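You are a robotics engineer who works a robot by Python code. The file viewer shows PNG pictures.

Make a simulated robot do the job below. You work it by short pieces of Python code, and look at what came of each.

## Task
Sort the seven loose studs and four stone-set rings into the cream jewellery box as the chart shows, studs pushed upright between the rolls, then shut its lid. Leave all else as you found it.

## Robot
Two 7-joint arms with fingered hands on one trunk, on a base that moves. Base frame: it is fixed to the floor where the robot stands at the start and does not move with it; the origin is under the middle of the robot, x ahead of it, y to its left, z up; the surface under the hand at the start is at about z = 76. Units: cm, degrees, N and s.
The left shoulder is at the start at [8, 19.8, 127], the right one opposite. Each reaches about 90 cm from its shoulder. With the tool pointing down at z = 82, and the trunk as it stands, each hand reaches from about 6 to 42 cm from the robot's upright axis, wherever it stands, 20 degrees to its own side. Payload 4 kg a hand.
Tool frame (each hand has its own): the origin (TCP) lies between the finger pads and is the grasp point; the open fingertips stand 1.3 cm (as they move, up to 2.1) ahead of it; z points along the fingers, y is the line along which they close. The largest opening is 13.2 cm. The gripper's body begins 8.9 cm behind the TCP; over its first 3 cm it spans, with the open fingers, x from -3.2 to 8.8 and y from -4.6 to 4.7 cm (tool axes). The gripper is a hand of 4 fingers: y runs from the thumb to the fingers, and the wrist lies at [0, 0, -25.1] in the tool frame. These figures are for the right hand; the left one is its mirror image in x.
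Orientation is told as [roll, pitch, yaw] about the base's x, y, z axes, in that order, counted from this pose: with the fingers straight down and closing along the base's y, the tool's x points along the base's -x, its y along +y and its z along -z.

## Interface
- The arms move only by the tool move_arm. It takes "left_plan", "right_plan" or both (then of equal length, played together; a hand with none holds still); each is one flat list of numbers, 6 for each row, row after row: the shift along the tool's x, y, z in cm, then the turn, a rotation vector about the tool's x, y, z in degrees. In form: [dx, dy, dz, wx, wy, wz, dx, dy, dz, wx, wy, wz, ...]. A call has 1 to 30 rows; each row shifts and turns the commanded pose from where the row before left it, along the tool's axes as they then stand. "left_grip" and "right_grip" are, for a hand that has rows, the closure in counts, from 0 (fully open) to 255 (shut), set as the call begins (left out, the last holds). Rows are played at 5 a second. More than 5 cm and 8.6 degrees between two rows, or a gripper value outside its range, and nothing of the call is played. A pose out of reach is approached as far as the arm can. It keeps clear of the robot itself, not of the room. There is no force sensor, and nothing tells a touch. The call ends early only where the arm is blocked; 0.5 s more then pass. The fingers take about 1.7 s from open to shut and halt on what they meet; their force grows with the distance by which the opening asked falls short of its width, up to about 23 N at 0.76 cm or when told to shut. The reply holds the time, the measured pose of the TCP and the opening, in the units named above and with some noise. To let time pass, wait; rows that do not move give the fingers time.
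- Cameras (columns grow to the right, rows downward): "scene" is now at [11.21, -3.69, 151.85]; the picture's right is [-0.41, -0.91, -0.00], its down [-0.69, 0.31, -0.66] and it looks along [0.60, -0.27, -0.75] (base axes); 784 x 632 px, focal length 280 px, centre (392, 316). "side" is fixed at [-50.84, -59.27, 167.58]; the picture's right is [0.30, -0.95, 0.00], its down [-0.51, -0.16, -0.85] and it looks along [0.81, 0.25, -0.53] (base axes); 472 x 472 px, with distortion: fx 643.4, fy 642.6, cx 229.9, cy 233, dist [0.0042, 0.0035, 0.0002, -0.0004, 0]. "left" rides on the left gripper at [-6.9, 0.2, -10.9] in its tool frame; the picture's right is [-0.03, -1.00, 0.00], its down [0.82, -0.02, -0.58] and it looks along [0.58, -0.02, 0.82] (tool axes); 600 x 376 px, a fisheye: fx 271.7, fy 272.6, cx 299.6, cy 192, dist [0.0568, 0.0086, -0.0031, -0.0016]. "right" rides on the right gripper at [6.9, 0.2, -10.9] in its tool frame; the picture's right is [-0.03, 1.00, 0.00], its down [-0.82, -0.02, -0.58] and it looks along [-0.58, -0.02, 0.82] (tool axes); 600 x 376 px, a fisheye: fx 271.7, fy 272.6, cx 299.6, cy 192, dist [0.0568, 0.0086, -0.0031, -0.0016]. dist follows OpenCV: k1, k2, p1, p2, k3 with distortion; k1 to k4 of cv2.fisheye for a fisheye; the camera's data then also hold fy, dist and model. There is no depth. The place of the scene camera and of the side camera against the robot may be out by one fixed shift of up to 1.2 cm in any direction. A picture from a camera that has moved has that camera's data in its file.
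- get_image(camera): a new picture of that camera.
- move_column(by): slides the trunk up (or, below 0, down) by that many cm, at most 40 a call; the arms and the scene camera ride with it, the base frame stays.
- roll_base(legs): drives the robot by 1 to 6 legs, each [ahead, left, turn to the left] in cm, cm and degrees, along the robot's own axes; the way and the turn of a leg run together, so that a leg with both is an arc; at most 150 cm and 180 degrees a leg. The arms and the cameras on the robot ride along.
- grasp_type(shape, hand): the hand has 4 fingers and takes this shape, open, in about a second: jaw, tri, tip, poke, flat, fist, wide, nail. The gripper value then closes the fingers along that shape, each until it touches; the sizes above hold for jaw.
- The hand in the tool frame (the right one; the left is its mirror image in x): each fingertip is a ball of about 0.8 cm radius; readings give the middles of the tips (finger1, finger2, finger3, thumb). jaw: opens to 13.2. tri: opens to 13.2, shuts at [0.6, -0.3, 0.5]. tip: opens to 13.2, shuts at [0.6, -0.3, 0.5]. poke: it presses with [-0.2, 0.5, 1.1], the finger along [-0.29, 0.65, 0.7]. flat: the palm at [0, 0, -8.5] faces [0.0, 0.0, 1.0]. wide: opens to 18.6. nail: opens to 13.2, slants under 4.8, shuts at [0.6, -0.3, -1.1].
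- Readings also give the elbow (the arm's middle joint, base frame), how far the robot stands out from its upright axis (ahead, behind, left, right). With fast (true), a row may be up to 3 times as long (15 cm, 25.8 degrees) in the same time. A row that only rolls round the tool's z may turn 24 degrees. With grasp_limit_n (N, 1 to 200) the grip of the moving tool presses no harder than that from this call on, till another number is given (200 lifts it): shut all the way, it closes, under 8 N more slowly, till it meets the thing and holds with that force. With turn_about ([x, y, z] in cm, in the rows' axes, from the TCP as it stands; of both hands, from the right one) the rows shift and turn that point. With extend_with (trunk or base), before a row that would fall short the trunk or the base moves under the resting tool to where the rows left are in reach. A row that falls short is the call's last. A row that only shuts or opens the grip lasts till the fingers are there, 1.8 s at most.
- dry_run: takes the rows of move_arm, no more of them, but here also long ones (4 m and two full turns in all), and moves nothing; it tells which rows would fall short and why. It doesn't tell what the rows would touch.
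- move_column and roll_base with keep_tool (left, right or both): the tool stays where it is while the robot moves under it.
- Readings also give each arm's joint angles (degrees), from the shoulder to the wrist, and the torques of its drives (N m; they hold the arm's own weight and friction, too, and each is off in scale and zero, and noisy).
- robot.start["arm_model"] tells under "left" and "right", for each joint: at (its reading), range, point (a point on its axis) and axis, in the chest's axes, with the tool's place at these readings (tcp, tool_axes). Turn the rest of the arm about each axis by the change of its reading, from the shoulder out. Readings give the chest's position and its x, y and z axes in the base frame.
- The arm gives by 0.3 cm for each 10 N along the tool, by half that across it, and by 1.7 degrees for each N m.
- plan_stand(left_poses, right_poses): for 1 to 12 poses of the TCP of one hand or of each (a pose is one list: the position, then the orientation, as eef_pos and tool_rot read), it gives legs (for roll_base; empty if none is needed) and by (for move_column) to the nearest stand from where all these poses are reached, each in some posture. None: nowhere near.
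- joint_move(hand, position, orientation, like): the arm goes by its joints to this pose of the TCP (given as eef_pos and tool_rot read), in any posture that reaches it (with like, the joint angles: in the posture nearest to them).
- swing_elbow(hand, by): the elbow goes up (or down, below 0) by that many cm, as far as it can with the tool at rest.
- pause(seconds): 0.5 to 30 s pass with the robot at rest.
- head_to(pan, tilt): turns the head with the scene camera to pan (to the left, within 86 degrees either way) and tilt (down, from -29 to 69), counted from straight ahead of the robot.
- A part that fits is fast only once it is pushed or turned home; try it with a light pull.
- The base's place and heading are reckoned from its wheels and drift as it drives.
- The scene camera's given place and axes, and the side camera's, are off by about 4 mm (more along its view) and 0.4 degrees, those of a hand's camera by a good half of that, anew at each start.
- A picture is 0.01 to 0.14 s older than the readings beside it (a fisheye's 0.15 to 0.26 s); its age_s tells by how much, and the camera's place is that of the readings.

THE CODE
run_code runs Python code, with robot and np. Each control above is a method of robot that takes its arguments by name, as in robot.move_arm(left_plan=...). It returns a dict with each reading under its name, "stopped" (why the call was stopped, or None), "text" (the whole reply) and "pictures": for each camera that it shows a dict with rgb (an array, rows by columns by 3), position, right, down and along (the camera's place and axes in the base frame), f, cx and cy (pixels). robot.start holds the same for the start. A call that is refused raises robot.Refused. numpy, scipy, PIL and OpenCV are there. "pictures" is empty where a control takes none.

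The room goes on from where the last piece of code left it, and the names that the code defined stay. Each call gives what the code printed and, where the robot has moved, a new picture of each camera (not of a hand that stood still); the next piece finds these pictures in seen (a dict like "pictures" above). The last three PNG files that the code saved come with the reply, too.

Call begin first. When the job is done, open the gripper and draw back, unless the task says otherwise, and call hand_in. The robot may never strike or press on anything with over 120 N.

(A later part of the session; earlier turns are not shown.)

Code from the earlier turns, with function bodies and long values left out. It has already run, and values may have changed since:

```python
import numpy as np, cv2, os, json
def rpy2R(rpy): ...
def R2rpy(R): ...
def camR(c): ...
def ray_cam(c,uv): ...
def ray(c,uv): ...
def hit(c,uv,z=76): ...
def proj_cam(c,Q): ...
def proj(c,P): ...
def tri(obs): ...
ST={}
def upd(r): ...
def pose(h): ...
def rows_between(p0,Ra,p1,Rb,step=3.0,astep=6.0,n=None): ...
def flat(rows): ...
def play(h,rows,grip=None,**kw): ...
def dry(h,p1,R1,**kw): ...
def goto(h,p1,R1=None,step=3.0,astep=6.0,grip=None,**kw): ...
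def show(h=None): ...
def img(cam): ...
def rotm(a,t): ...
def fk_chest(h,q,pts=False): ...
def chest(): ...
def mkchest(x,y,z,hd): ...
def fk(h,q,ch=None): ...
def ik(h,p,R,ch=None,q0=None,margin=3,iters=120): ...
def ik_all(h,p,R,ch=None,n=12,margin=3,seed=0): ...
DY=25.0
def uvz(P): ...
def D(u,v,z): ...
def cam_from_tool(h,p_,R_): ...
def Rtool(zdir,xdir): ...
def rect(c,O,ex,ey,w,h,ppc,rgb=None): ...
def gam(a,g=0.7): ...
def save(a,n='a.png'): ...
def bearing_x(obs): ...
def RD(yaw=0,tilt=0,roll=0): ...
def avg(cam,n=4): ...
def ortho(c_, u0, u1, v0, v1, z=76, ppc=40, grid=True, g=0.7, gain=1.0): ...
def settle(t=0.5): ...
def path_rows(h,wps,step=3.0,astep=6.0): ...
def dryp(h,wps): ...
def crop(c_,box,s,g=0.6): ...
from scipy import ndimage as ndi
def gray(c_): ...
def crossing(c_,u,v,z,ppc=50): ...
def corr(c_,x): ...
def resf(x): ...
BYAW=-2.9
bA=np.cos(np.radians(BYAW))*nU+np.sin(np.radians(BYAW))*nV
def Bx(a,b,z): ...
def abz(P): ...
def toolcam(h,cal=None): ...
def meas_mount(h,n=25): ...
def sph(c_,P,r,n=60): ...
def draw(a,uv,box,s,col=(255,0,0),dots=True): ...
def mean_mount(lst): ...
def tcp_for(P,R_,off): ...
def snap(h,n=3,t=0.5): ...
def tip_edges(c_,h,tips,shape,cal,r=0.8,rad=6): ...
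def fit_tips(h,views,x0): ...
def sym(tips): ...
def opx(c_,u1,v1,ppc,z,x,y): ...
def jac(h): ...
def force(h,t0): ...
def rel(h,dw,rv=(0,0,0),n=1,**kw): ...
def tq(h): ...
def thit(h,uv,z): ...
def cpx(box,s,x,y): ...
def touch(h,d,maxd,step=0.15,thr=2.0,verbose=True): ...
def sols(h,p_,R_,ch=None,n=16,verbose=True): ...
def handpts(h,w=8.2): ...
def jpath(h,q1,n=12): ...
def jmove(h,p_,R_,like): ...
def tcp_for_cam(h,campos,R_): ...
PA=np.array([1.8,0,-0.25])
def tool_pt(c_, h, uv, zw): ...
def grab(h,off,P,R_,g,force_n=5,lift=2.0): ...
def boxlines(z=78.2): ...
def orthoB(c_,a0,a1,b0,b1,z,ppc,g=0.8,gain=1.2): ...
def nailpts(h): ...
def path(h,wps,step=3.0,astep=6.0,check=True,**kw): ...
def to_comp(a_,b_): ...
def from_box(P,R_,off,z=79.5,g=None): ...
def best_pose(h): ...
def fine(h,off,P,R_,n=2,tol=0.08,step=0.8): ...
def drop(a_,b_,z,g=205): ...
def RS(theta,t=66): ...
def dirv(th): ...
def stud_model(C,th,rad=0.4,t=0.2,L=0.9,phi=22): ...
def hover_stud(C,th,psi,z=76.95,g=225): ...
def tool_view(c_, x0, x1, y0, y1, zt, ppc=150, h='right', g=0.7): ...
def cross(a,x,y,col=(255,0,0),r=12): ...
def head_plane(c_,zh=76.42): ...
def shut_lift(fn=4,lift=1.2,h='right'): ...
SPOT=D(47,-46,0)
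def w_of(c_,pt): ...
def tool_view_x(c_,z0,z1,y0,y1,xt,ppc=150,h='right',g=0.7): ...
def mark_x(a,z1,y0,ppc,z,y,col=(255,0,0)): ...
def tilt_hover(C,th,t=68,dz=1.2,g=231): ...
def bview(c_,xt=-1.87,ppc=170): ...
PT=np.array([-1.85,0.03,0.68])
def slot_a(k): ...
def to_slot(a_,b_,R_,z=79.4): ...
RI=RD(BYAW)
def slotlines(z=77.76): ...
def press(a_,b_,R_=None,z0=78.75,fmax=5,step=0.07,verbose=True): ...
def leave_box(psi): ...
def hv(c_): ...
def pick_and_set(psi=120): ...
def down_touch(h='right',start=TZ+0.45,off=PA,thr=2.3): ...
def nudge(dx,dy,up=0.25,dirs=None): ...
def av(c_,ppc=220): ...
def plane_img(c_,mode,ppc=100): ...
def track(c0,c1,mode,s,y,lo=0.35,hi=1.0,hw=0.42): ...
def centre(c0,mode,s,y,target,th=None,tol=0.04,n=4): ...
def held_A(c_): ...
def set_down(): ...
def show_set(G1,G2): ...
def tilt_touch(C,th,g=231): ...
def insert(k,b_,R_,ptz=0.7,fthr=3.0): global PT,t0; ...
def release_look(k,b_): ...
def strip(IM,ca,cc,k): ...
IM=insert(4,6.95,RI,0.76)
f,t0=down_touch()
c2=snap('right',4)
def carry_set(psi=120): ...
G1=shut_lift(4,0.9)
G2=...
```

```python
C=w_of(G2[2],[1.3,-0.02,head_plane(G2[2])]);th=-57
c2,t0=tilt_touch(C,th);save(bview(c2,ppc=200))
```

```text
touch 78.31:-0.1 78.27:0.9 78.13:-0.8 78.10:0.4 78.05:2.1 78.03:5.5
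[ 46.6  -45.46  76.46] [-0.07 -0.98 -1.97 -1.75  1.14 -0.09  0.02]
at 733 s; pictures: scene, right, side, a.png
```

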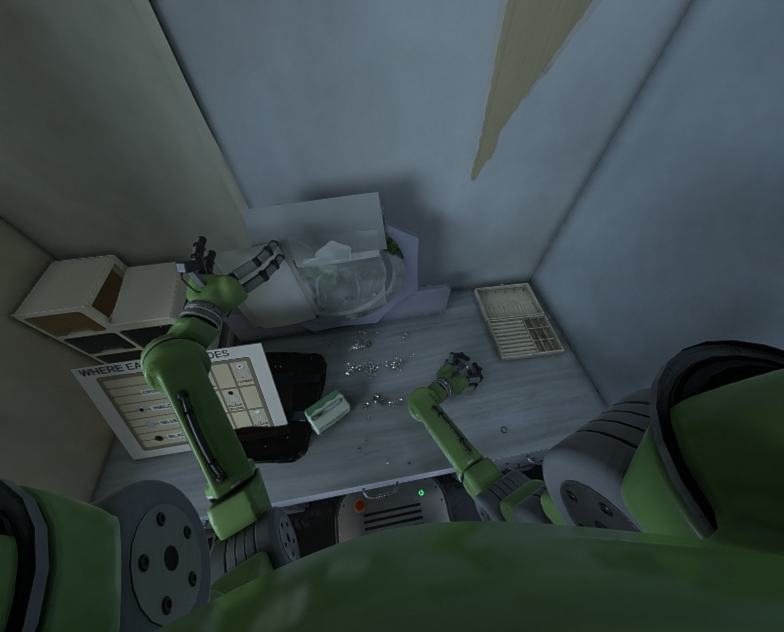

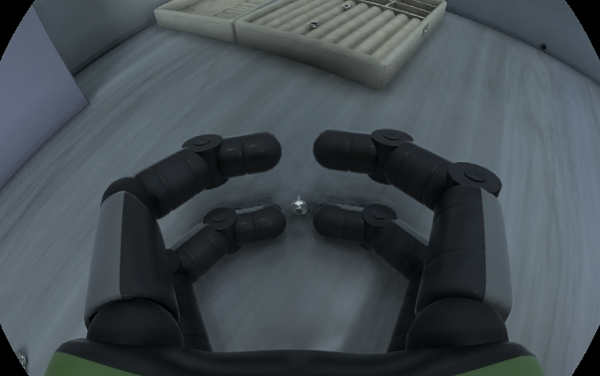

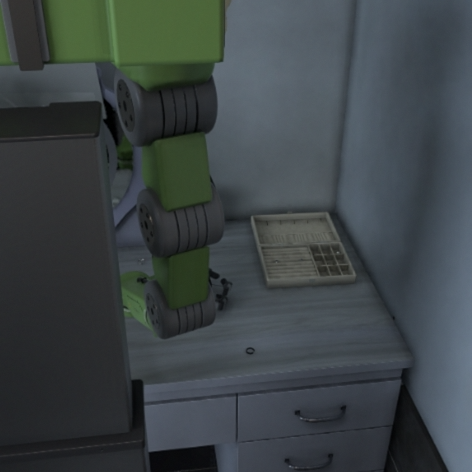

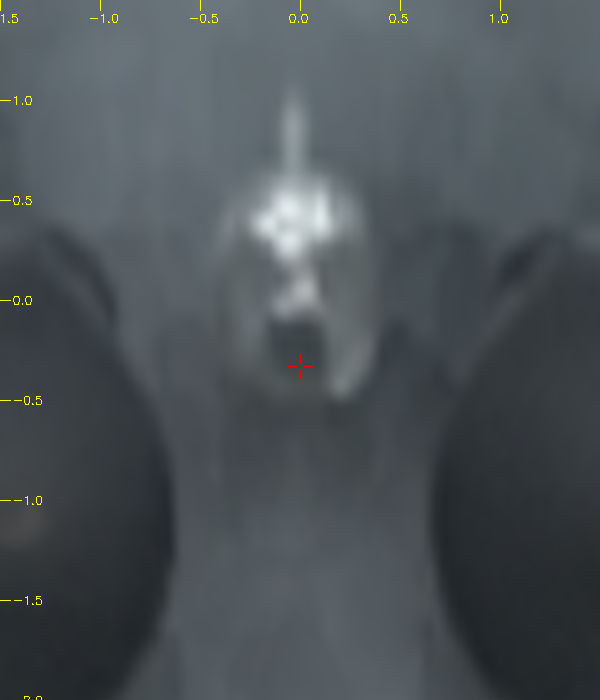

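```python
def track(c0,c1,mode,s,y,lo=0.35,hi=1.0,hw=0.42,m=60):
    a,top=plane_img(c0,mode);b,_=plane_img(c1,mode)
    a=a-ndi.gaussian_filter(a,25);b=b-ndi.gaussian_filter(b,25)
    r0=int((top-s-hi)*100);r1=int((top-s+lo)*100);k0=int((y+1.5-hw)*100);k1=int((y+1.5+hw)*100);mk=40
    M=cv2.matchTemplate(b[r0-m:r1+m,k0-mk:k1+mk].astype(np.float32),a[r0:r1,k0:k1].astype(np.float32),cv2.TM_CCOEFF_NORMED)
    i,j=np.unravel_index(M.argmax(),M.shape);return s-(i-m)/100,y+(j-mk)/100,M.max()
def centre(c0,mode,s,y,target,th=None,tol=0.04,n=6,gain=0.75):
    s0,y0=s,y;c_=c0;ok=False
    for i in range(n+1):
        if abs(s-target)<tol and abs(y)<0.1: ok=True;break
        if i==n: break
        k=1.0 if abs(s-target)>0.2 else gain;F=force('right',t0)[2]
        if F>3.5: rel('right',[0,0,0.05])
        if F<0.8: rel('right',[0,0,-0.05])
        if mode=='A': nudge(k*(s-target),gain*y)
        else: nudge(k*(s-target)/1.38,gain*y,dirs=(dirv(th),pose('right')[1][:,1]))
        c_=snap('right',3);s,y,q=track(c0,c_,mode,s0,y0,lo=0.35 if mode=='A' else 0.5);print('now %.2f %.2f q=%.2f F=%.1f'%(s,y,q,force('right',t0)[2]))
        if q<0.55: break
    c_['ok']=ok
    return c_
c3=centre(c2,'B',0.06,-0.03,-0.36,th,tol=0.06)
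if c3['ok']:
    G=shut_lift(4,1.5);save(np.hstack([bview(c_,ppc=150) for c_ in G]))
else: save(bview(c3))
```

```text
now -0.49 0.10 q=0.84 F=2.0
now -0.42 -0.10 q=0.88 F=2.7
now -0.28 0.05 q=0.87 F=0.9
now -0.31 0.07 q=0.87 F=2.3
shut [[1.79, 0.52, -1.08], [-1.79, 0.85, -1.01], [-1.81, -0.97, -1.01], [1.77, -0.76, -1.21]]
lifted [[1.79, 0.52, -1.08], [-1.79, 0.85, -1.01], [-1.81, -0.97, -1.01], [1.77, -0.76, -1.21]]
at 748 s; pictures: scene, right, left, side, a.png
```

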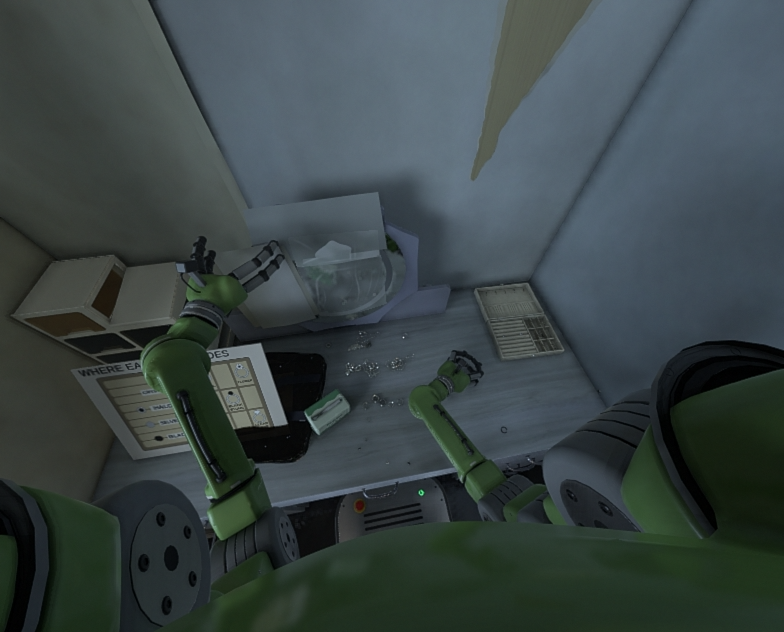

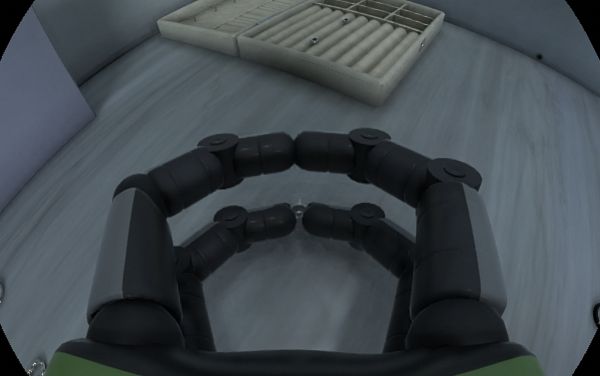

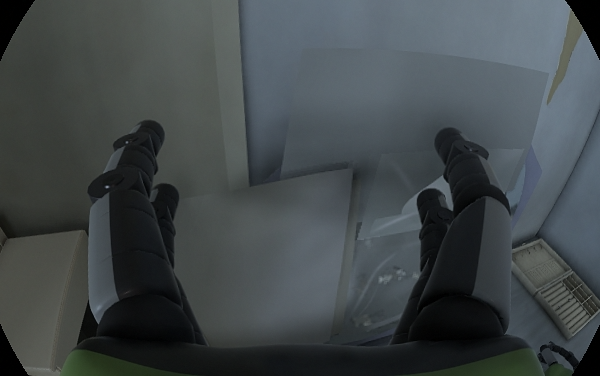

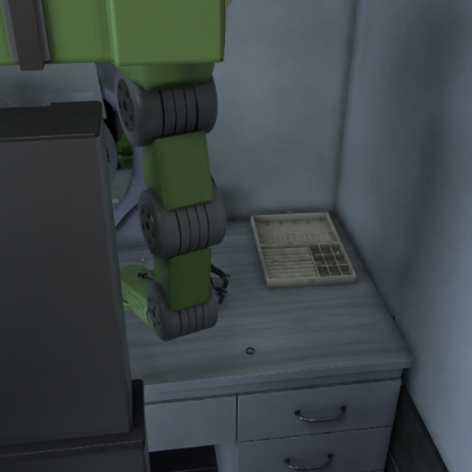

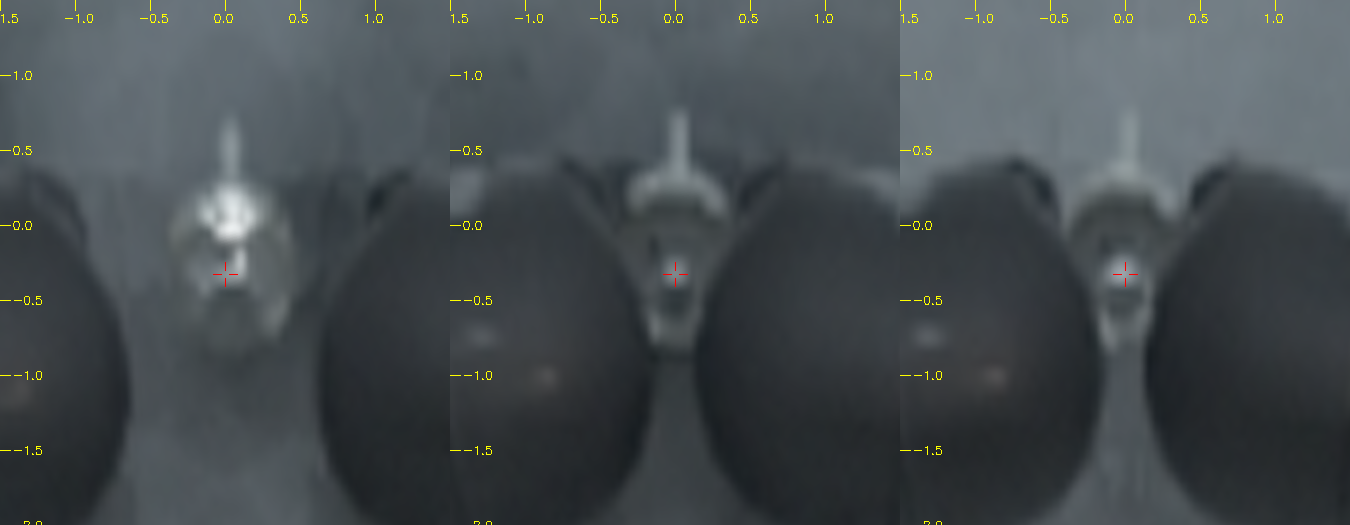

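```python
rel('right',[0,0,7],n=5)
upd(robot.move_column(by=132-ST['chest position'][2]));show('right');print(ST['chest position'],ST['right_fingertips'][1:3])
IM=insert(2,6.95,RD(BYAW-42),0.76)
if len(IM)>1:
    ca,cc=release_look(2,6.95);strip(IM,ca,cc,3)
```

```text
right [62.44, -22.19, 81.43] [-0.6, 68.2, 147.6] w 0.01 q [-17.6, -22.2, 15.0, 87.3, 85.1, 85.0, -20.8] elb [21.01, -29.92, 99.88]
[8.99, -11.73, 132.29] [[-1.79, 0.85, -1.01], [-1.81, -0.97, -1.01]]
[ 3.81  6.87 79.2 ]
held [ 0.85 -0.97]
[ 3.85  7.04 78.27]
-0.01/78.03:-0.8 -0.08/77.76:-1.0 0.06/77.66:-0.3 -0.05/77.56:-0.8 0.09/77.34:-0.5 0.13/77.24:-0.9 0.04/77.04:-0.3 0.11/77.01:2.0 0.13/77.02:3.2 [ 0.85 -1.01 -0.97 -1.01]
at 790 s; pictures: scene, right, left, side, a.png
```

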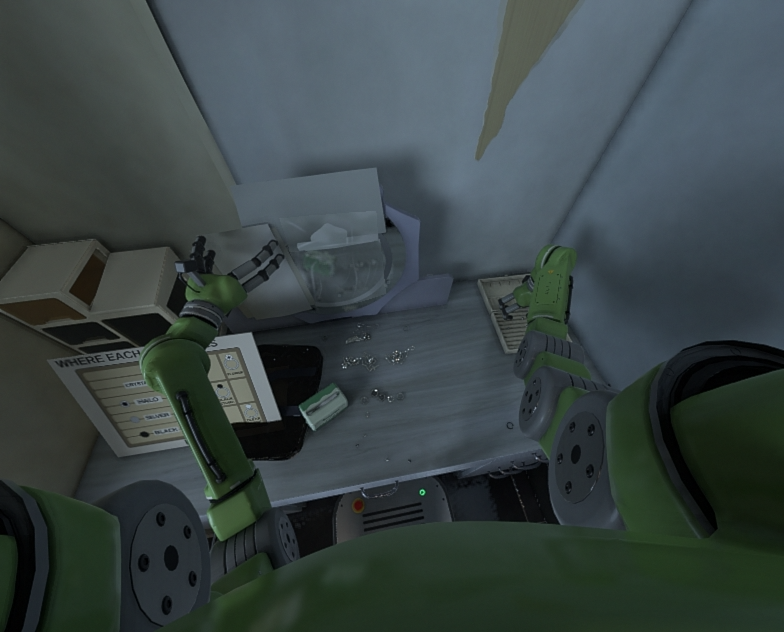

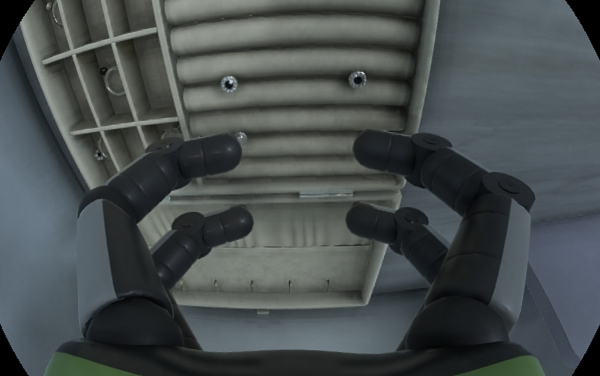

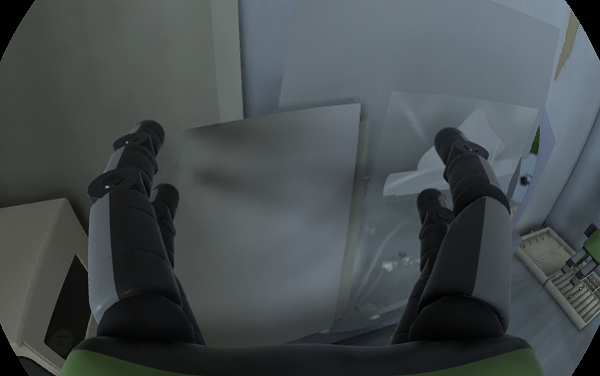

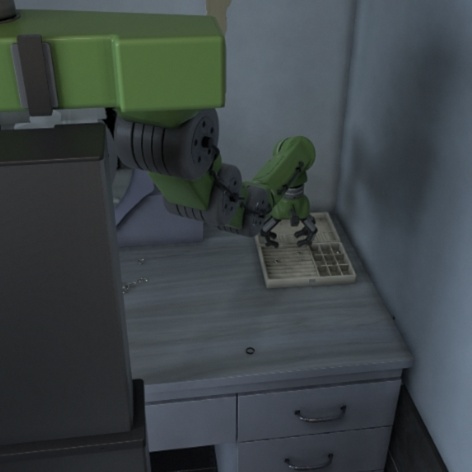

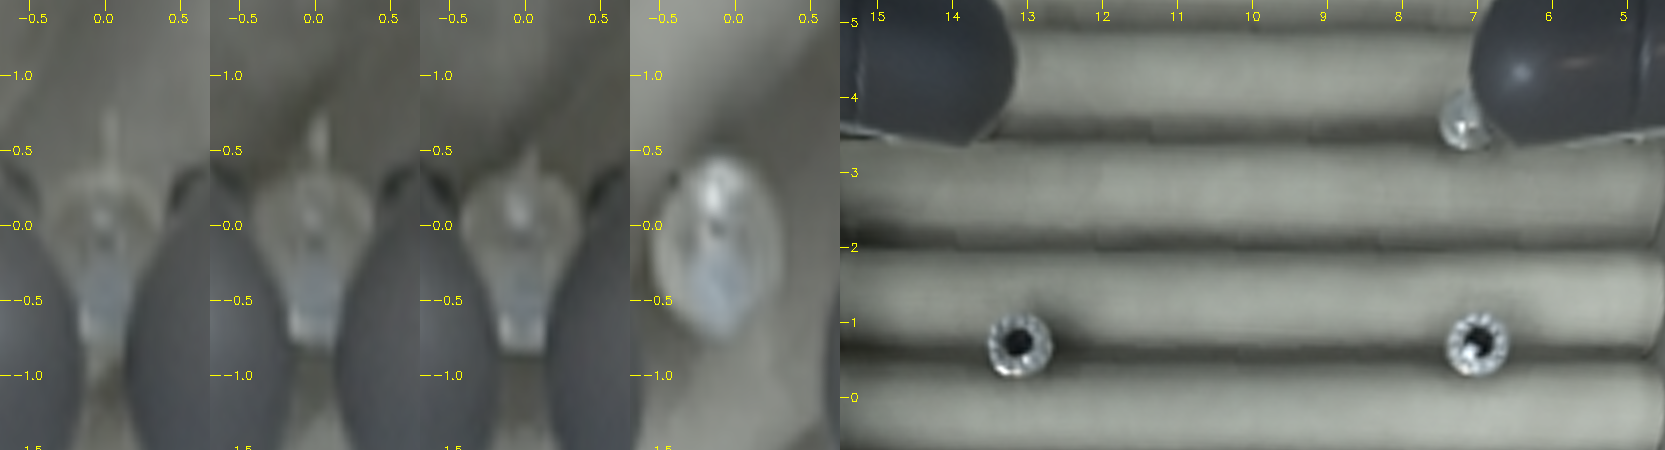

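```python
rel('right',[0,0,3],n=2)
upd(robot.move_column(by=138-ST['chest position'][2]))
path('right',[(D(47,-52,85),RD(20)),(D(42,-35,82),RD(60)),(D(32,-22,81),RD(120)),(D(21.5,-17,79),RD(170))],step=2.5,astep=8,grip=150)
SV=[snap('right',5)]
path('right',[(D(26,-10,80),RD(175)),(D(26,-9.5,79),RD(180))]);SV.append(snap('right',5));show('right')
save(np.hstack([ortho(SV[0],21.5,26.5,-22.5,-14,76.4,100,g=0.75),ortho(SV[1],27.3,32.3,-12,-7,76.4,100,g=0.75)]))
```

```text
right [27.47, 2.48, 78.86] [0.3, -0.3, -155.1] w 5.4 q [-59.3, -20.1, 22.0, 92.1, 141.6, 115.7, -69.5] elb [24.08, -28.01, 105.37]
Traceback (most recent call last):
  File "code92", line 7, in <module>
    save(np.hstack([ortho(SV[0],21.5,26.5,-22.5,-14,76.4,100,g=0.75),ortho(SV[1],27.3,32.3,-12,-7,76.4,100,g=0.75)]))
         ~~~~~~~~~^^^^^^^^^^^^^^^^^^^^^^^^^^^^^^^^^^^^^^^^^^^^^^^^^^^^^^^^^^^^^^^^^^^^^^^^^^^^^^^^^^^^^^^^^^^^^^^^^^
ValueError: all the input array dimensions except for the concatenation axis must match exactly, but along dimension 0, the array at index 0 has size 500 and the array at index 1 has size 499
at 802 s; pictures: scene, right, left, side
```

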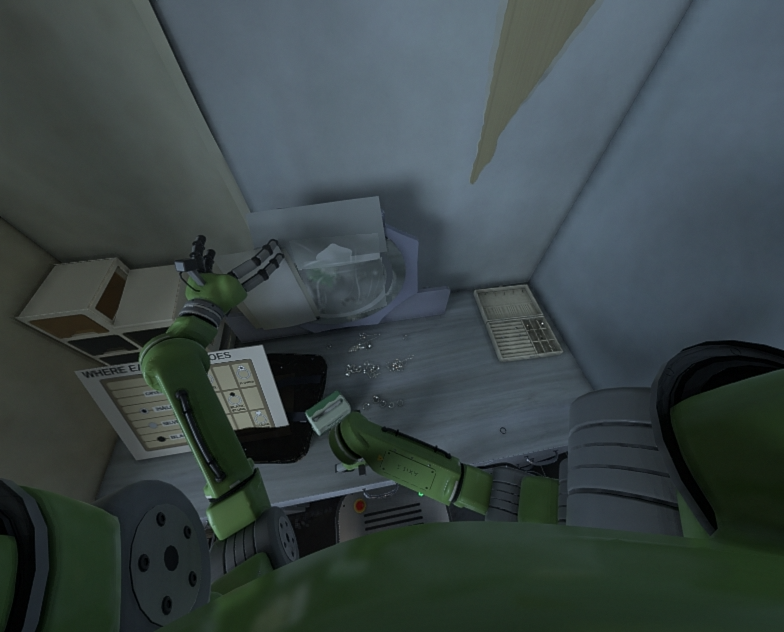

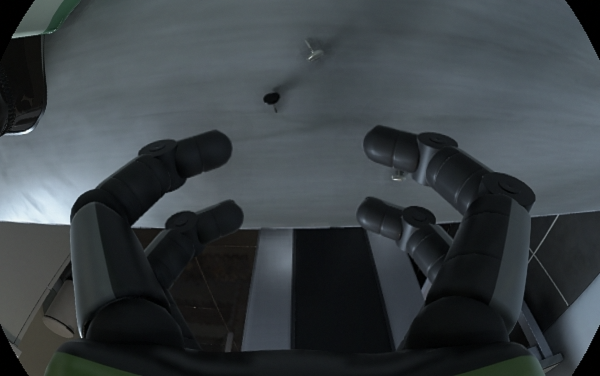

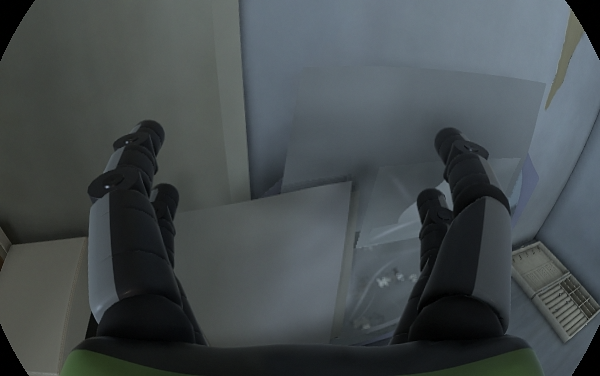

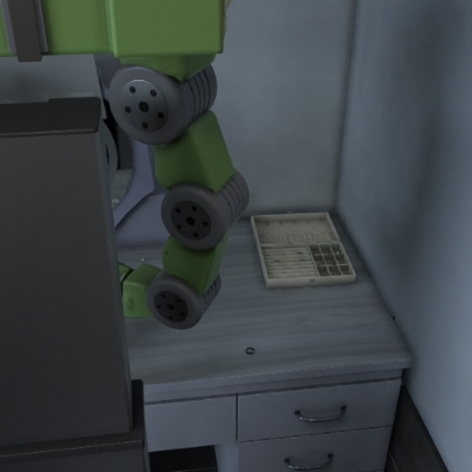

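```python
def hs(L):
    H=max(a.shape[0] for a in L);return np.hstack([cv2.copyMakeBorder(np.ascontiguousarray(a),0,H-a.shape[0],0,0,0) for a in L])
save(hs([ortho(SV[0],21.5,26.5,-22.5,-14,76.4,100,g=0.75),ortho(SV[1],27.3,32.3,-12,-7,76.4,100,g=0.75)]));print([uvz(c_['position']) for c_ in SV])
```

```text
[array([ 27.95, -18.23,  89.42]), array([32.55, -9.61, 89.51])]
at 802 s; pictures: a.png
```

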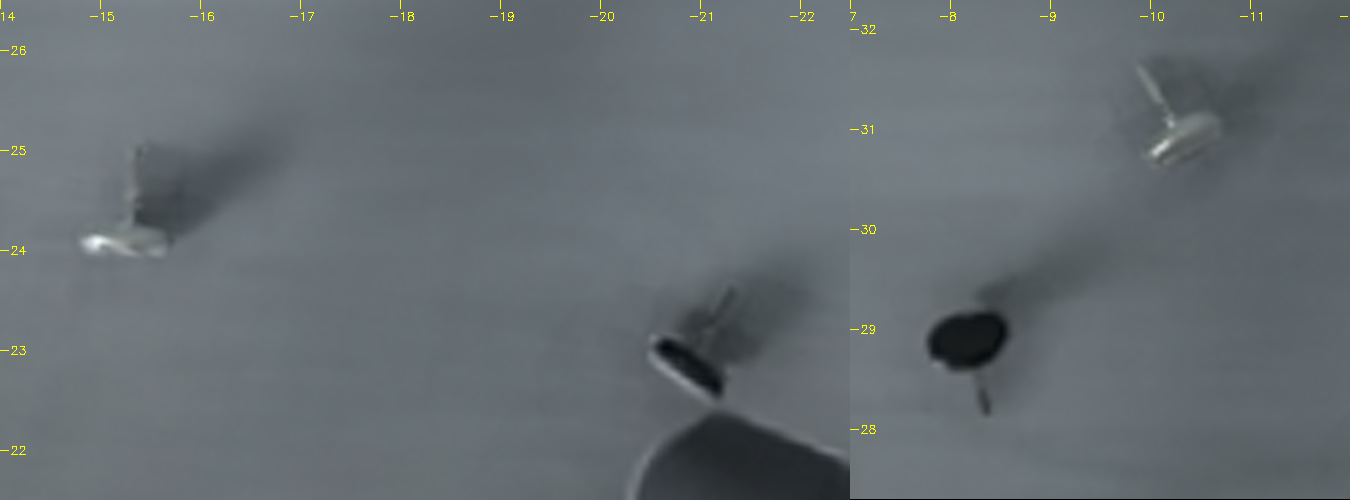

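```python
c1=hover_stud(D(24.08,-15.27,76.42),-4,176)
f,t0=down_touch();c2=snap('right',4)
save(av(c2));show('right')
```

```text
touch 76.08:1.0 76.05:0.1 75.86:0.5 75.75:0.5 75.65:1.1 75.64:1.0 75.61:4.4
right [26.75, -4.2, 75.62] [-0.5, 0.3, -158.8] w 1.57 q [-59.2, -29.5, 17.6, 98.8, 147.2, 104.3, -60.1] elb [23.26, -34.69, 106.07]
at 815 s; pictures: scene, right, left, side, a.png
```

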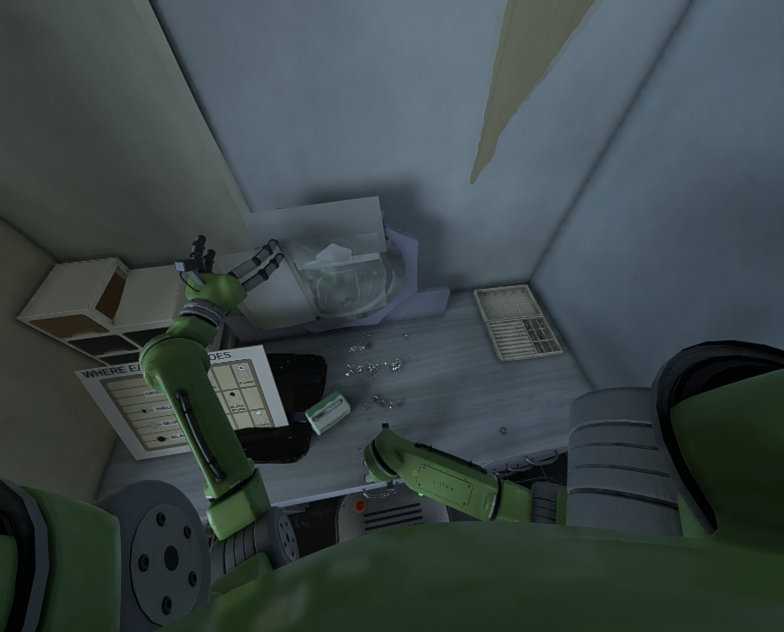

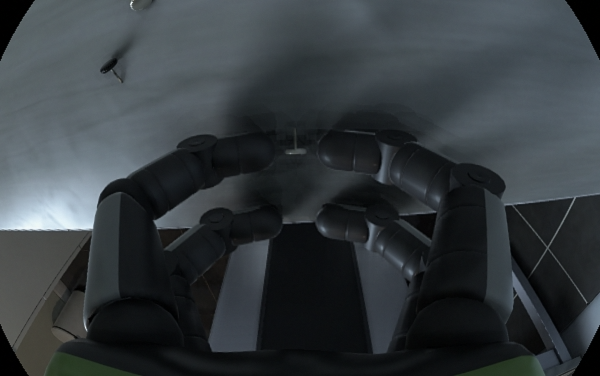

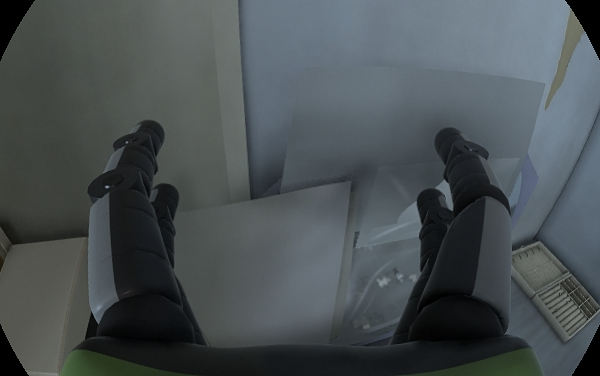

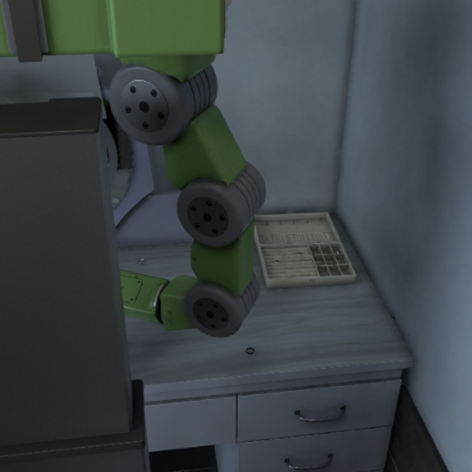

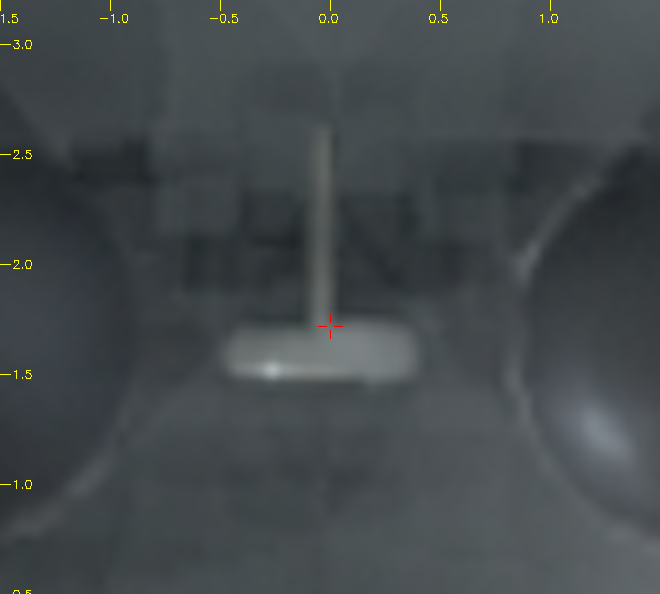

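```python
def pick_carry(c2,s,y,target=1.75,psi=120,tol=0.04):
    global G1,G2
    c3=centre(c2,'A',s,y,target,tol=tol,n=8)
    if not c3['ok']: save(av(c3));print('not centred');return
    G1=shut_lift(4,0.5)
    if held_A(G1[2]):
        G2=carry_set(psi);show_set(G1,G2)
    else:
        print('NOT HELD');save(np.hstack([tool_view(c_,0.3,3.5,-1.6,1.6,-0.68) for c_ in G1]))
pick_carry(c2,1.61,-0.04)
```

```text
now 1.62 0.05 q=0.94 F=3.0
now 1.72 -0.06 q=0.93 F=2.6
shut [[1.84, 0.9, -1.13], [-1.8, 0.68, -1.14], [-1.87, -0.62, -1.14], [1.79, -1.01, -1.16]]
lifted [[1.84, 0.9, -1.13], [-1.8, 0.68, -1.14], [-1.87, -0.62, -1.14], [1.76, -0.86, -1.07]]
[[1.82, 0.84, -1.11], [-1.8, 0.68, -1.14], [-1.87, -0.62, -1.14], [1.84, -0.96, -1.1]]
touch 75.93:-0.6 75.97:0.0 75.88:0.4 75.78:0.7 75.64:1.1 75.62:3.1
at 844 s; pictures: scene, right, left, side, a.png
```

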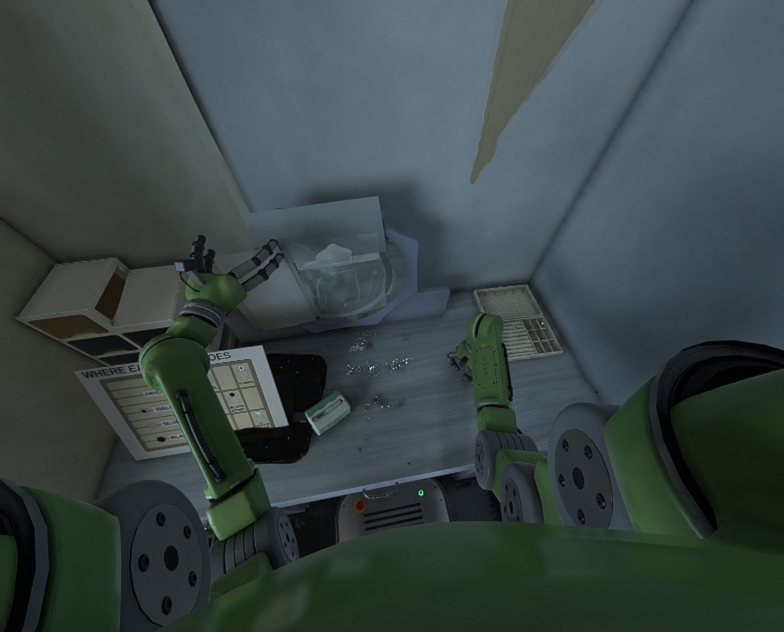

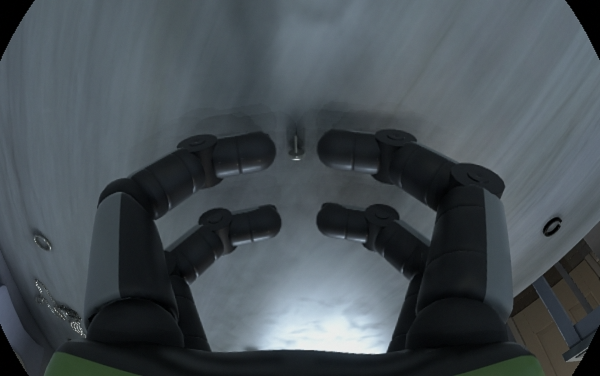

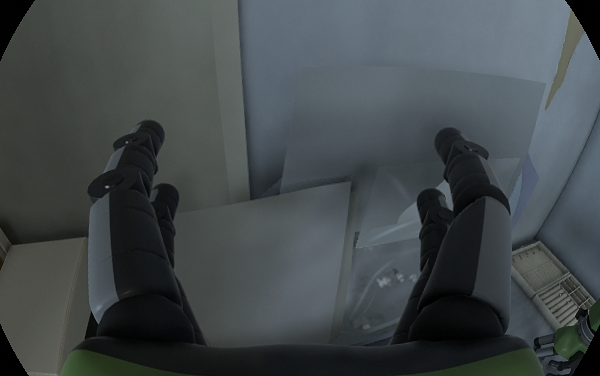

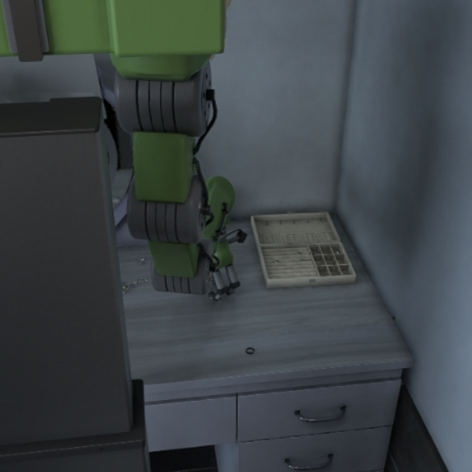

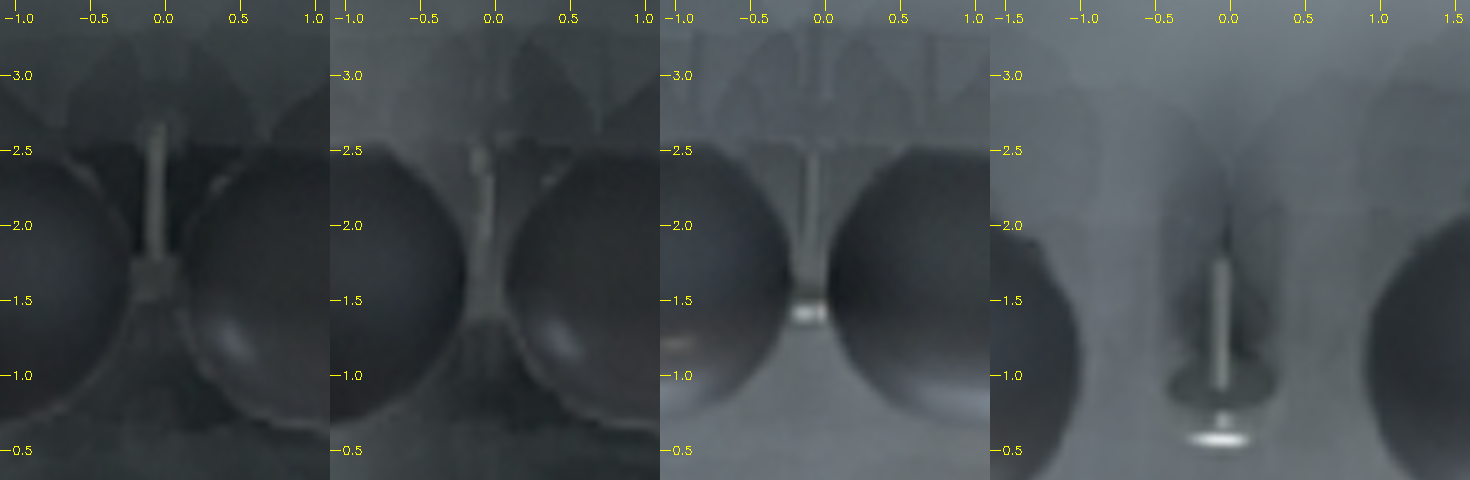

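```python
C=w_of(G2[2],[0.8,-0.05,head_plane(G2[2],76.45)]);print(uvz(C))
R_=RD(30,30)
path('right',[(np.r_[pose('right')[0][:2],81],None),(C+[0,0,4.5],RD(75,10)),(C+[0,0,3.2]+2.5*dirv(30),R_)],grip=170,astep=8)
cs=snap('right',5)
def side_view(c_,C,th,ppc=250,w=1.5):
    e=dirv(th)
    return gam(rect(c_,C-e*w+np.array([0,0,0.9]),e,np.array([0,0,-1.]),2*w+0.5,1.8,ppc),0.65)
save(side_view(cs,C,-60))
```

```text
[ 46.61 -45.25  76.45]
DRY: right hand would fall short: row 8, 9 (row 8: joint 5 at its end (1 is at the shoulder); short by 0.6 cm and 11.0 degrees; another posture of the arm reaches the last pose; with extend_with the robot looks for a place from which the rows are in reach)
Traceback (most recent call last):
  File "code96", line 4, in <module>
    path('right',[(np.r_[pose('right')[0][:2],81],None),(C+[0,0,4.5],RD(75,10)),(C+[0,0,3.2]+2.5*dirv(30),R_)],grip=170,astep=8)
    ~~~~^^^^^^^^^^^^^^^^^^^^^^^^^^^^^^^^^^^^^^^^^^^^^^^^^^^^^^^^^^^^^^^^^^^^^^^^^^^^^^^^^^^^^^^^^^^^^^^^^^^^^^^^^^^^^^^^^^^^^^^^
  File "code49", line 13, in path
    r=_path(h,wps,step,astep,check,**kw)
  File "code18", line 16, in path
    print('DRY:',t);raise RuntimeError('unreachable')
                    ^^^^^^^^^^^^^^^^^^^^^^^^^^^^^^^^^
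RuntimeError: unreachable
at 844 s; pictures: scene, side
```

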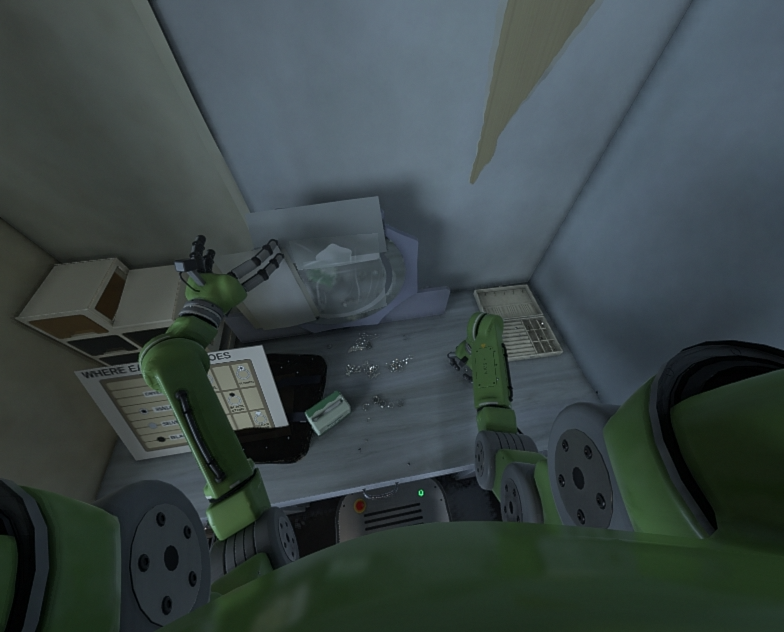

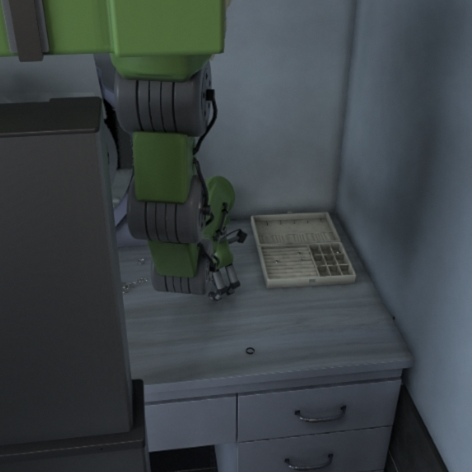

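```python
def side_view(c_,C,th,ppc=250,w=1.2):
    e=dirv(th)
    return gam(rect(c_,C-e*w+np.array([0,0,1.0]),e,np.array([0,0,-1.]),2*w+0.5,2.0,ppc),0.65)
path('right',[(np.r_[pose('right')[0][:2],80],None),(C+[0,0,3.5]-2*dirv(30),RD(75,0)),(C+[0,0,1.5]-4.5*dirv(30),RD(30,0))],grip=170,astep=8)
cs=snap('right',5)
save(side_view(cs,C,-60))
```

```text
at 848 s; pictures: scene, right, side, a.png
```

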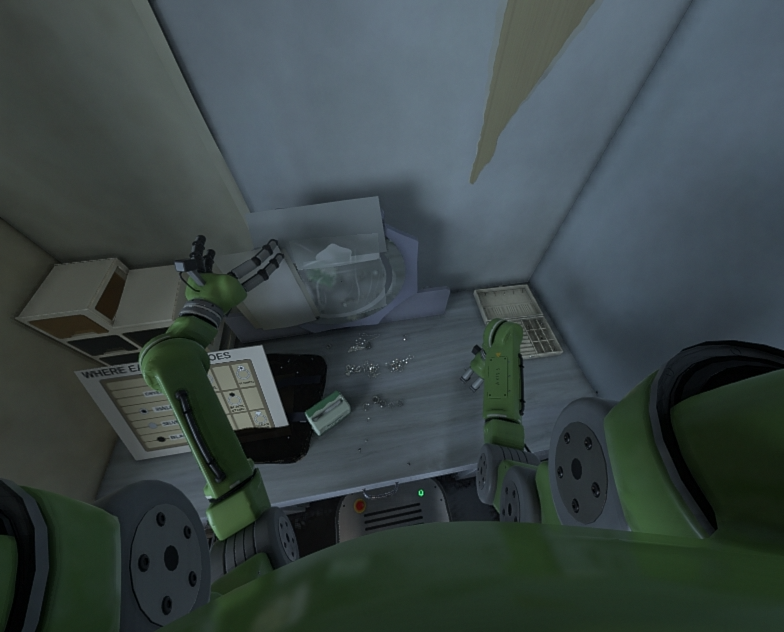

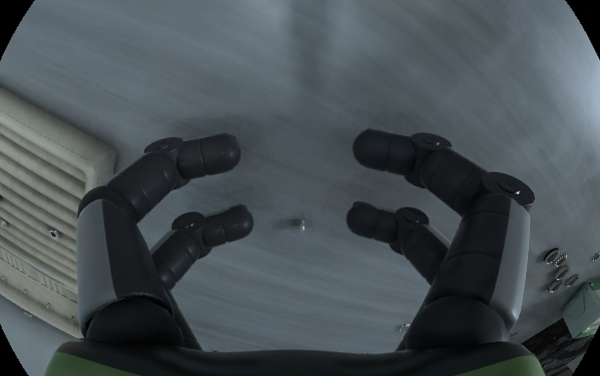

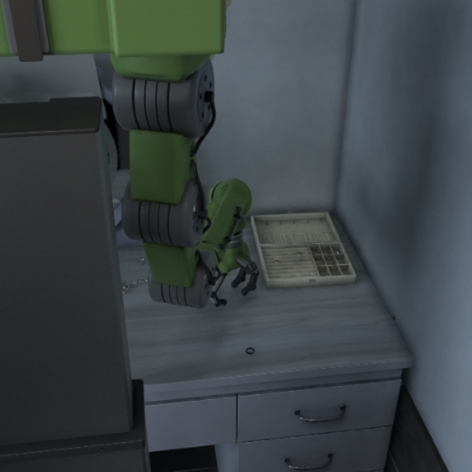

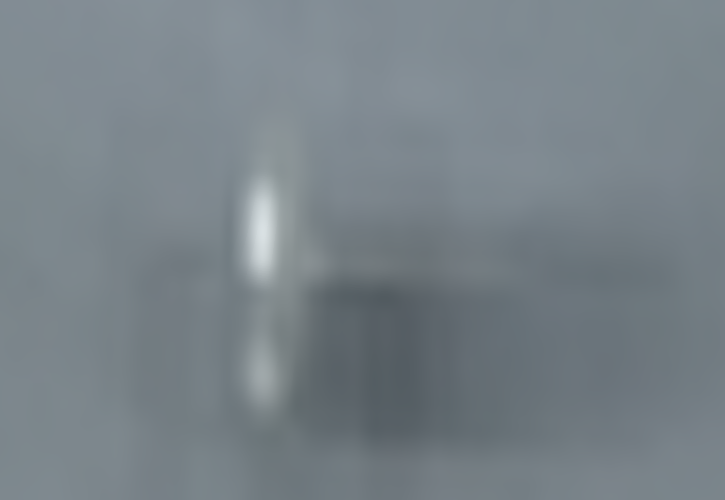

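```python
def tip_over(Cface,th):
    R_=RD(th+180);P=np.r_[(Cface-1.2*dirv(th))[:2],76.55]
    p0=pose('right')[0]
    path('right',[(np.r_[p0[:2],80],None),(tcp_for(P+[0,0,3],R_,PA),R_)],astep=8,grip=255,grasp_limit_n=4);settle(1)
    print(uvz(fine('right',PA,P,R_)));IM=[snap('right',2)]
    for i in range(8):
        rel('right',0.15*dirv(th));IM.append(snap('right',2))
    rel('right',-0.6*dirv(th),n=2);rel('right',[0,0,1.2],n=2);play('right',[[0]*6],grip=225)
    rel('right',0.8*dirv(th),n=2);cc=snap('right',4)
    return IM,cc
IM,cc=tip_over(C-0.23*dirv(-60),-60)
save(hs([tool_view(c_,1.8,4.6,-0.7,0.7,0.0,130) for c_ in IM[2::2]]+[tool_view(cc,0.3,3.5,-1.6,1.6,head_plane(cc))]))
```

```text
[ 45.85 -43.97  76.59]
at 867 s; pictures: scene, right, left, side, a.png
```

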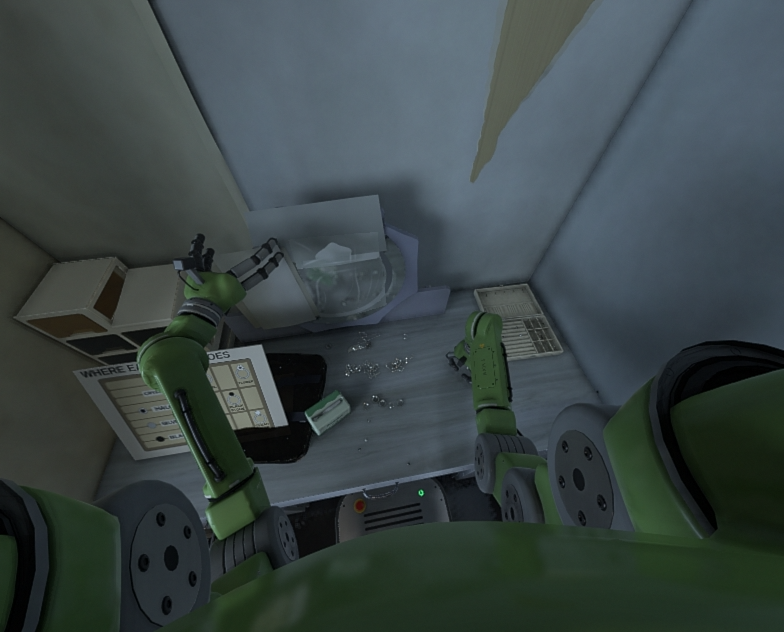

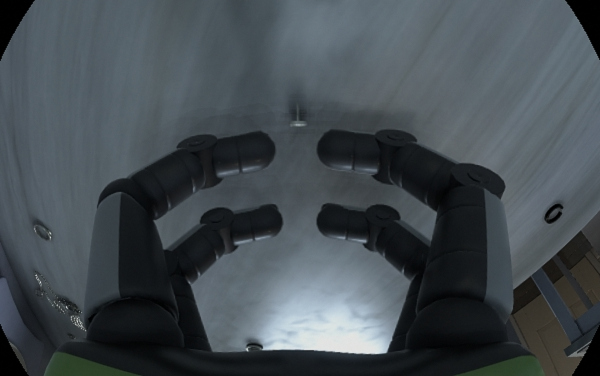

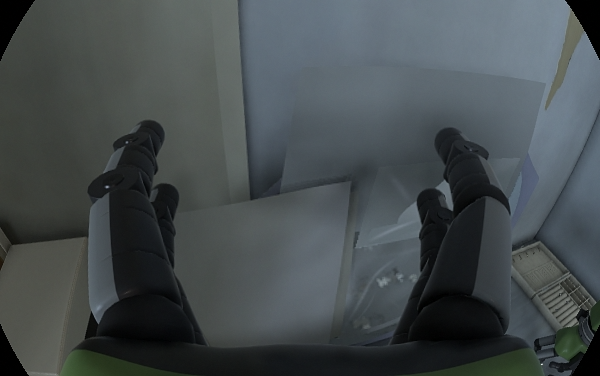

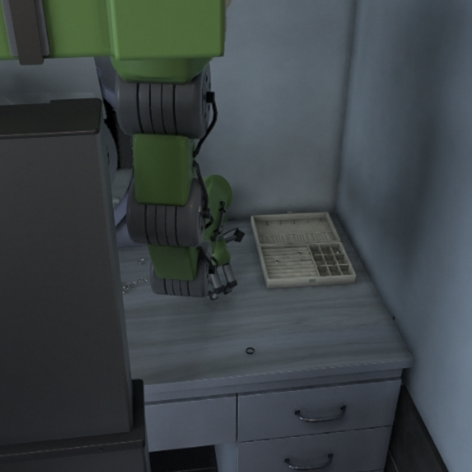

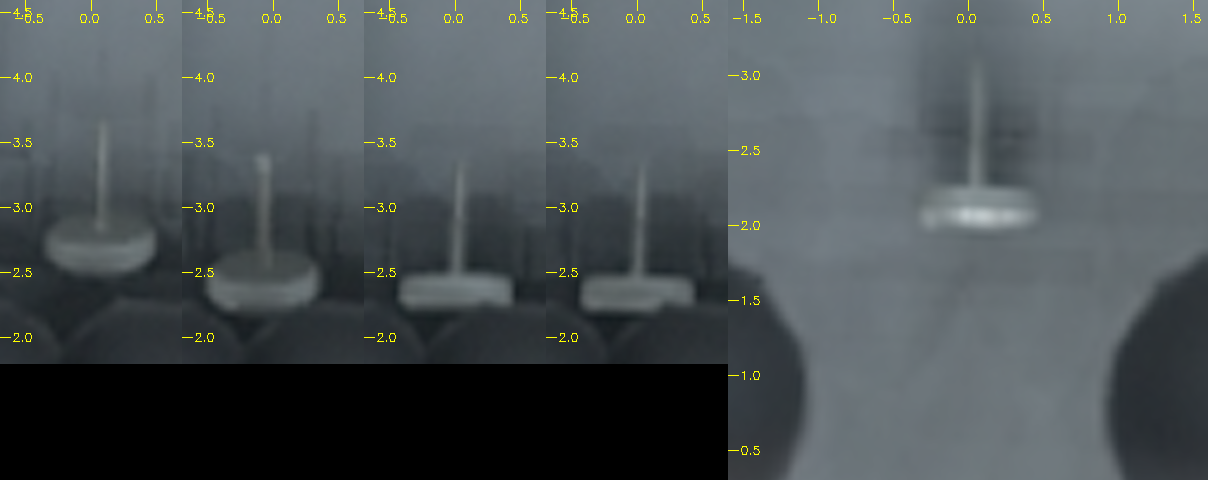

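```python
th=-60;C=w_of(cc,[2.12,0.07,head_plane(cc)])+0.12*dirv(th)
c2,t0=tilt_touch(C,th);save(bview(c2,ppc=200))
```

```text
touch 78.23:0.1 78.12:0.9 78.12:0.5 78.07:1.8 78.05:4.4
[ 46.78 -45.71  76.51] [-0.02 -0.85 -1.34 -1.04  0.91 -0.25  0.03]
at 883 s; pictures: scene, right, left, side, a.png
```

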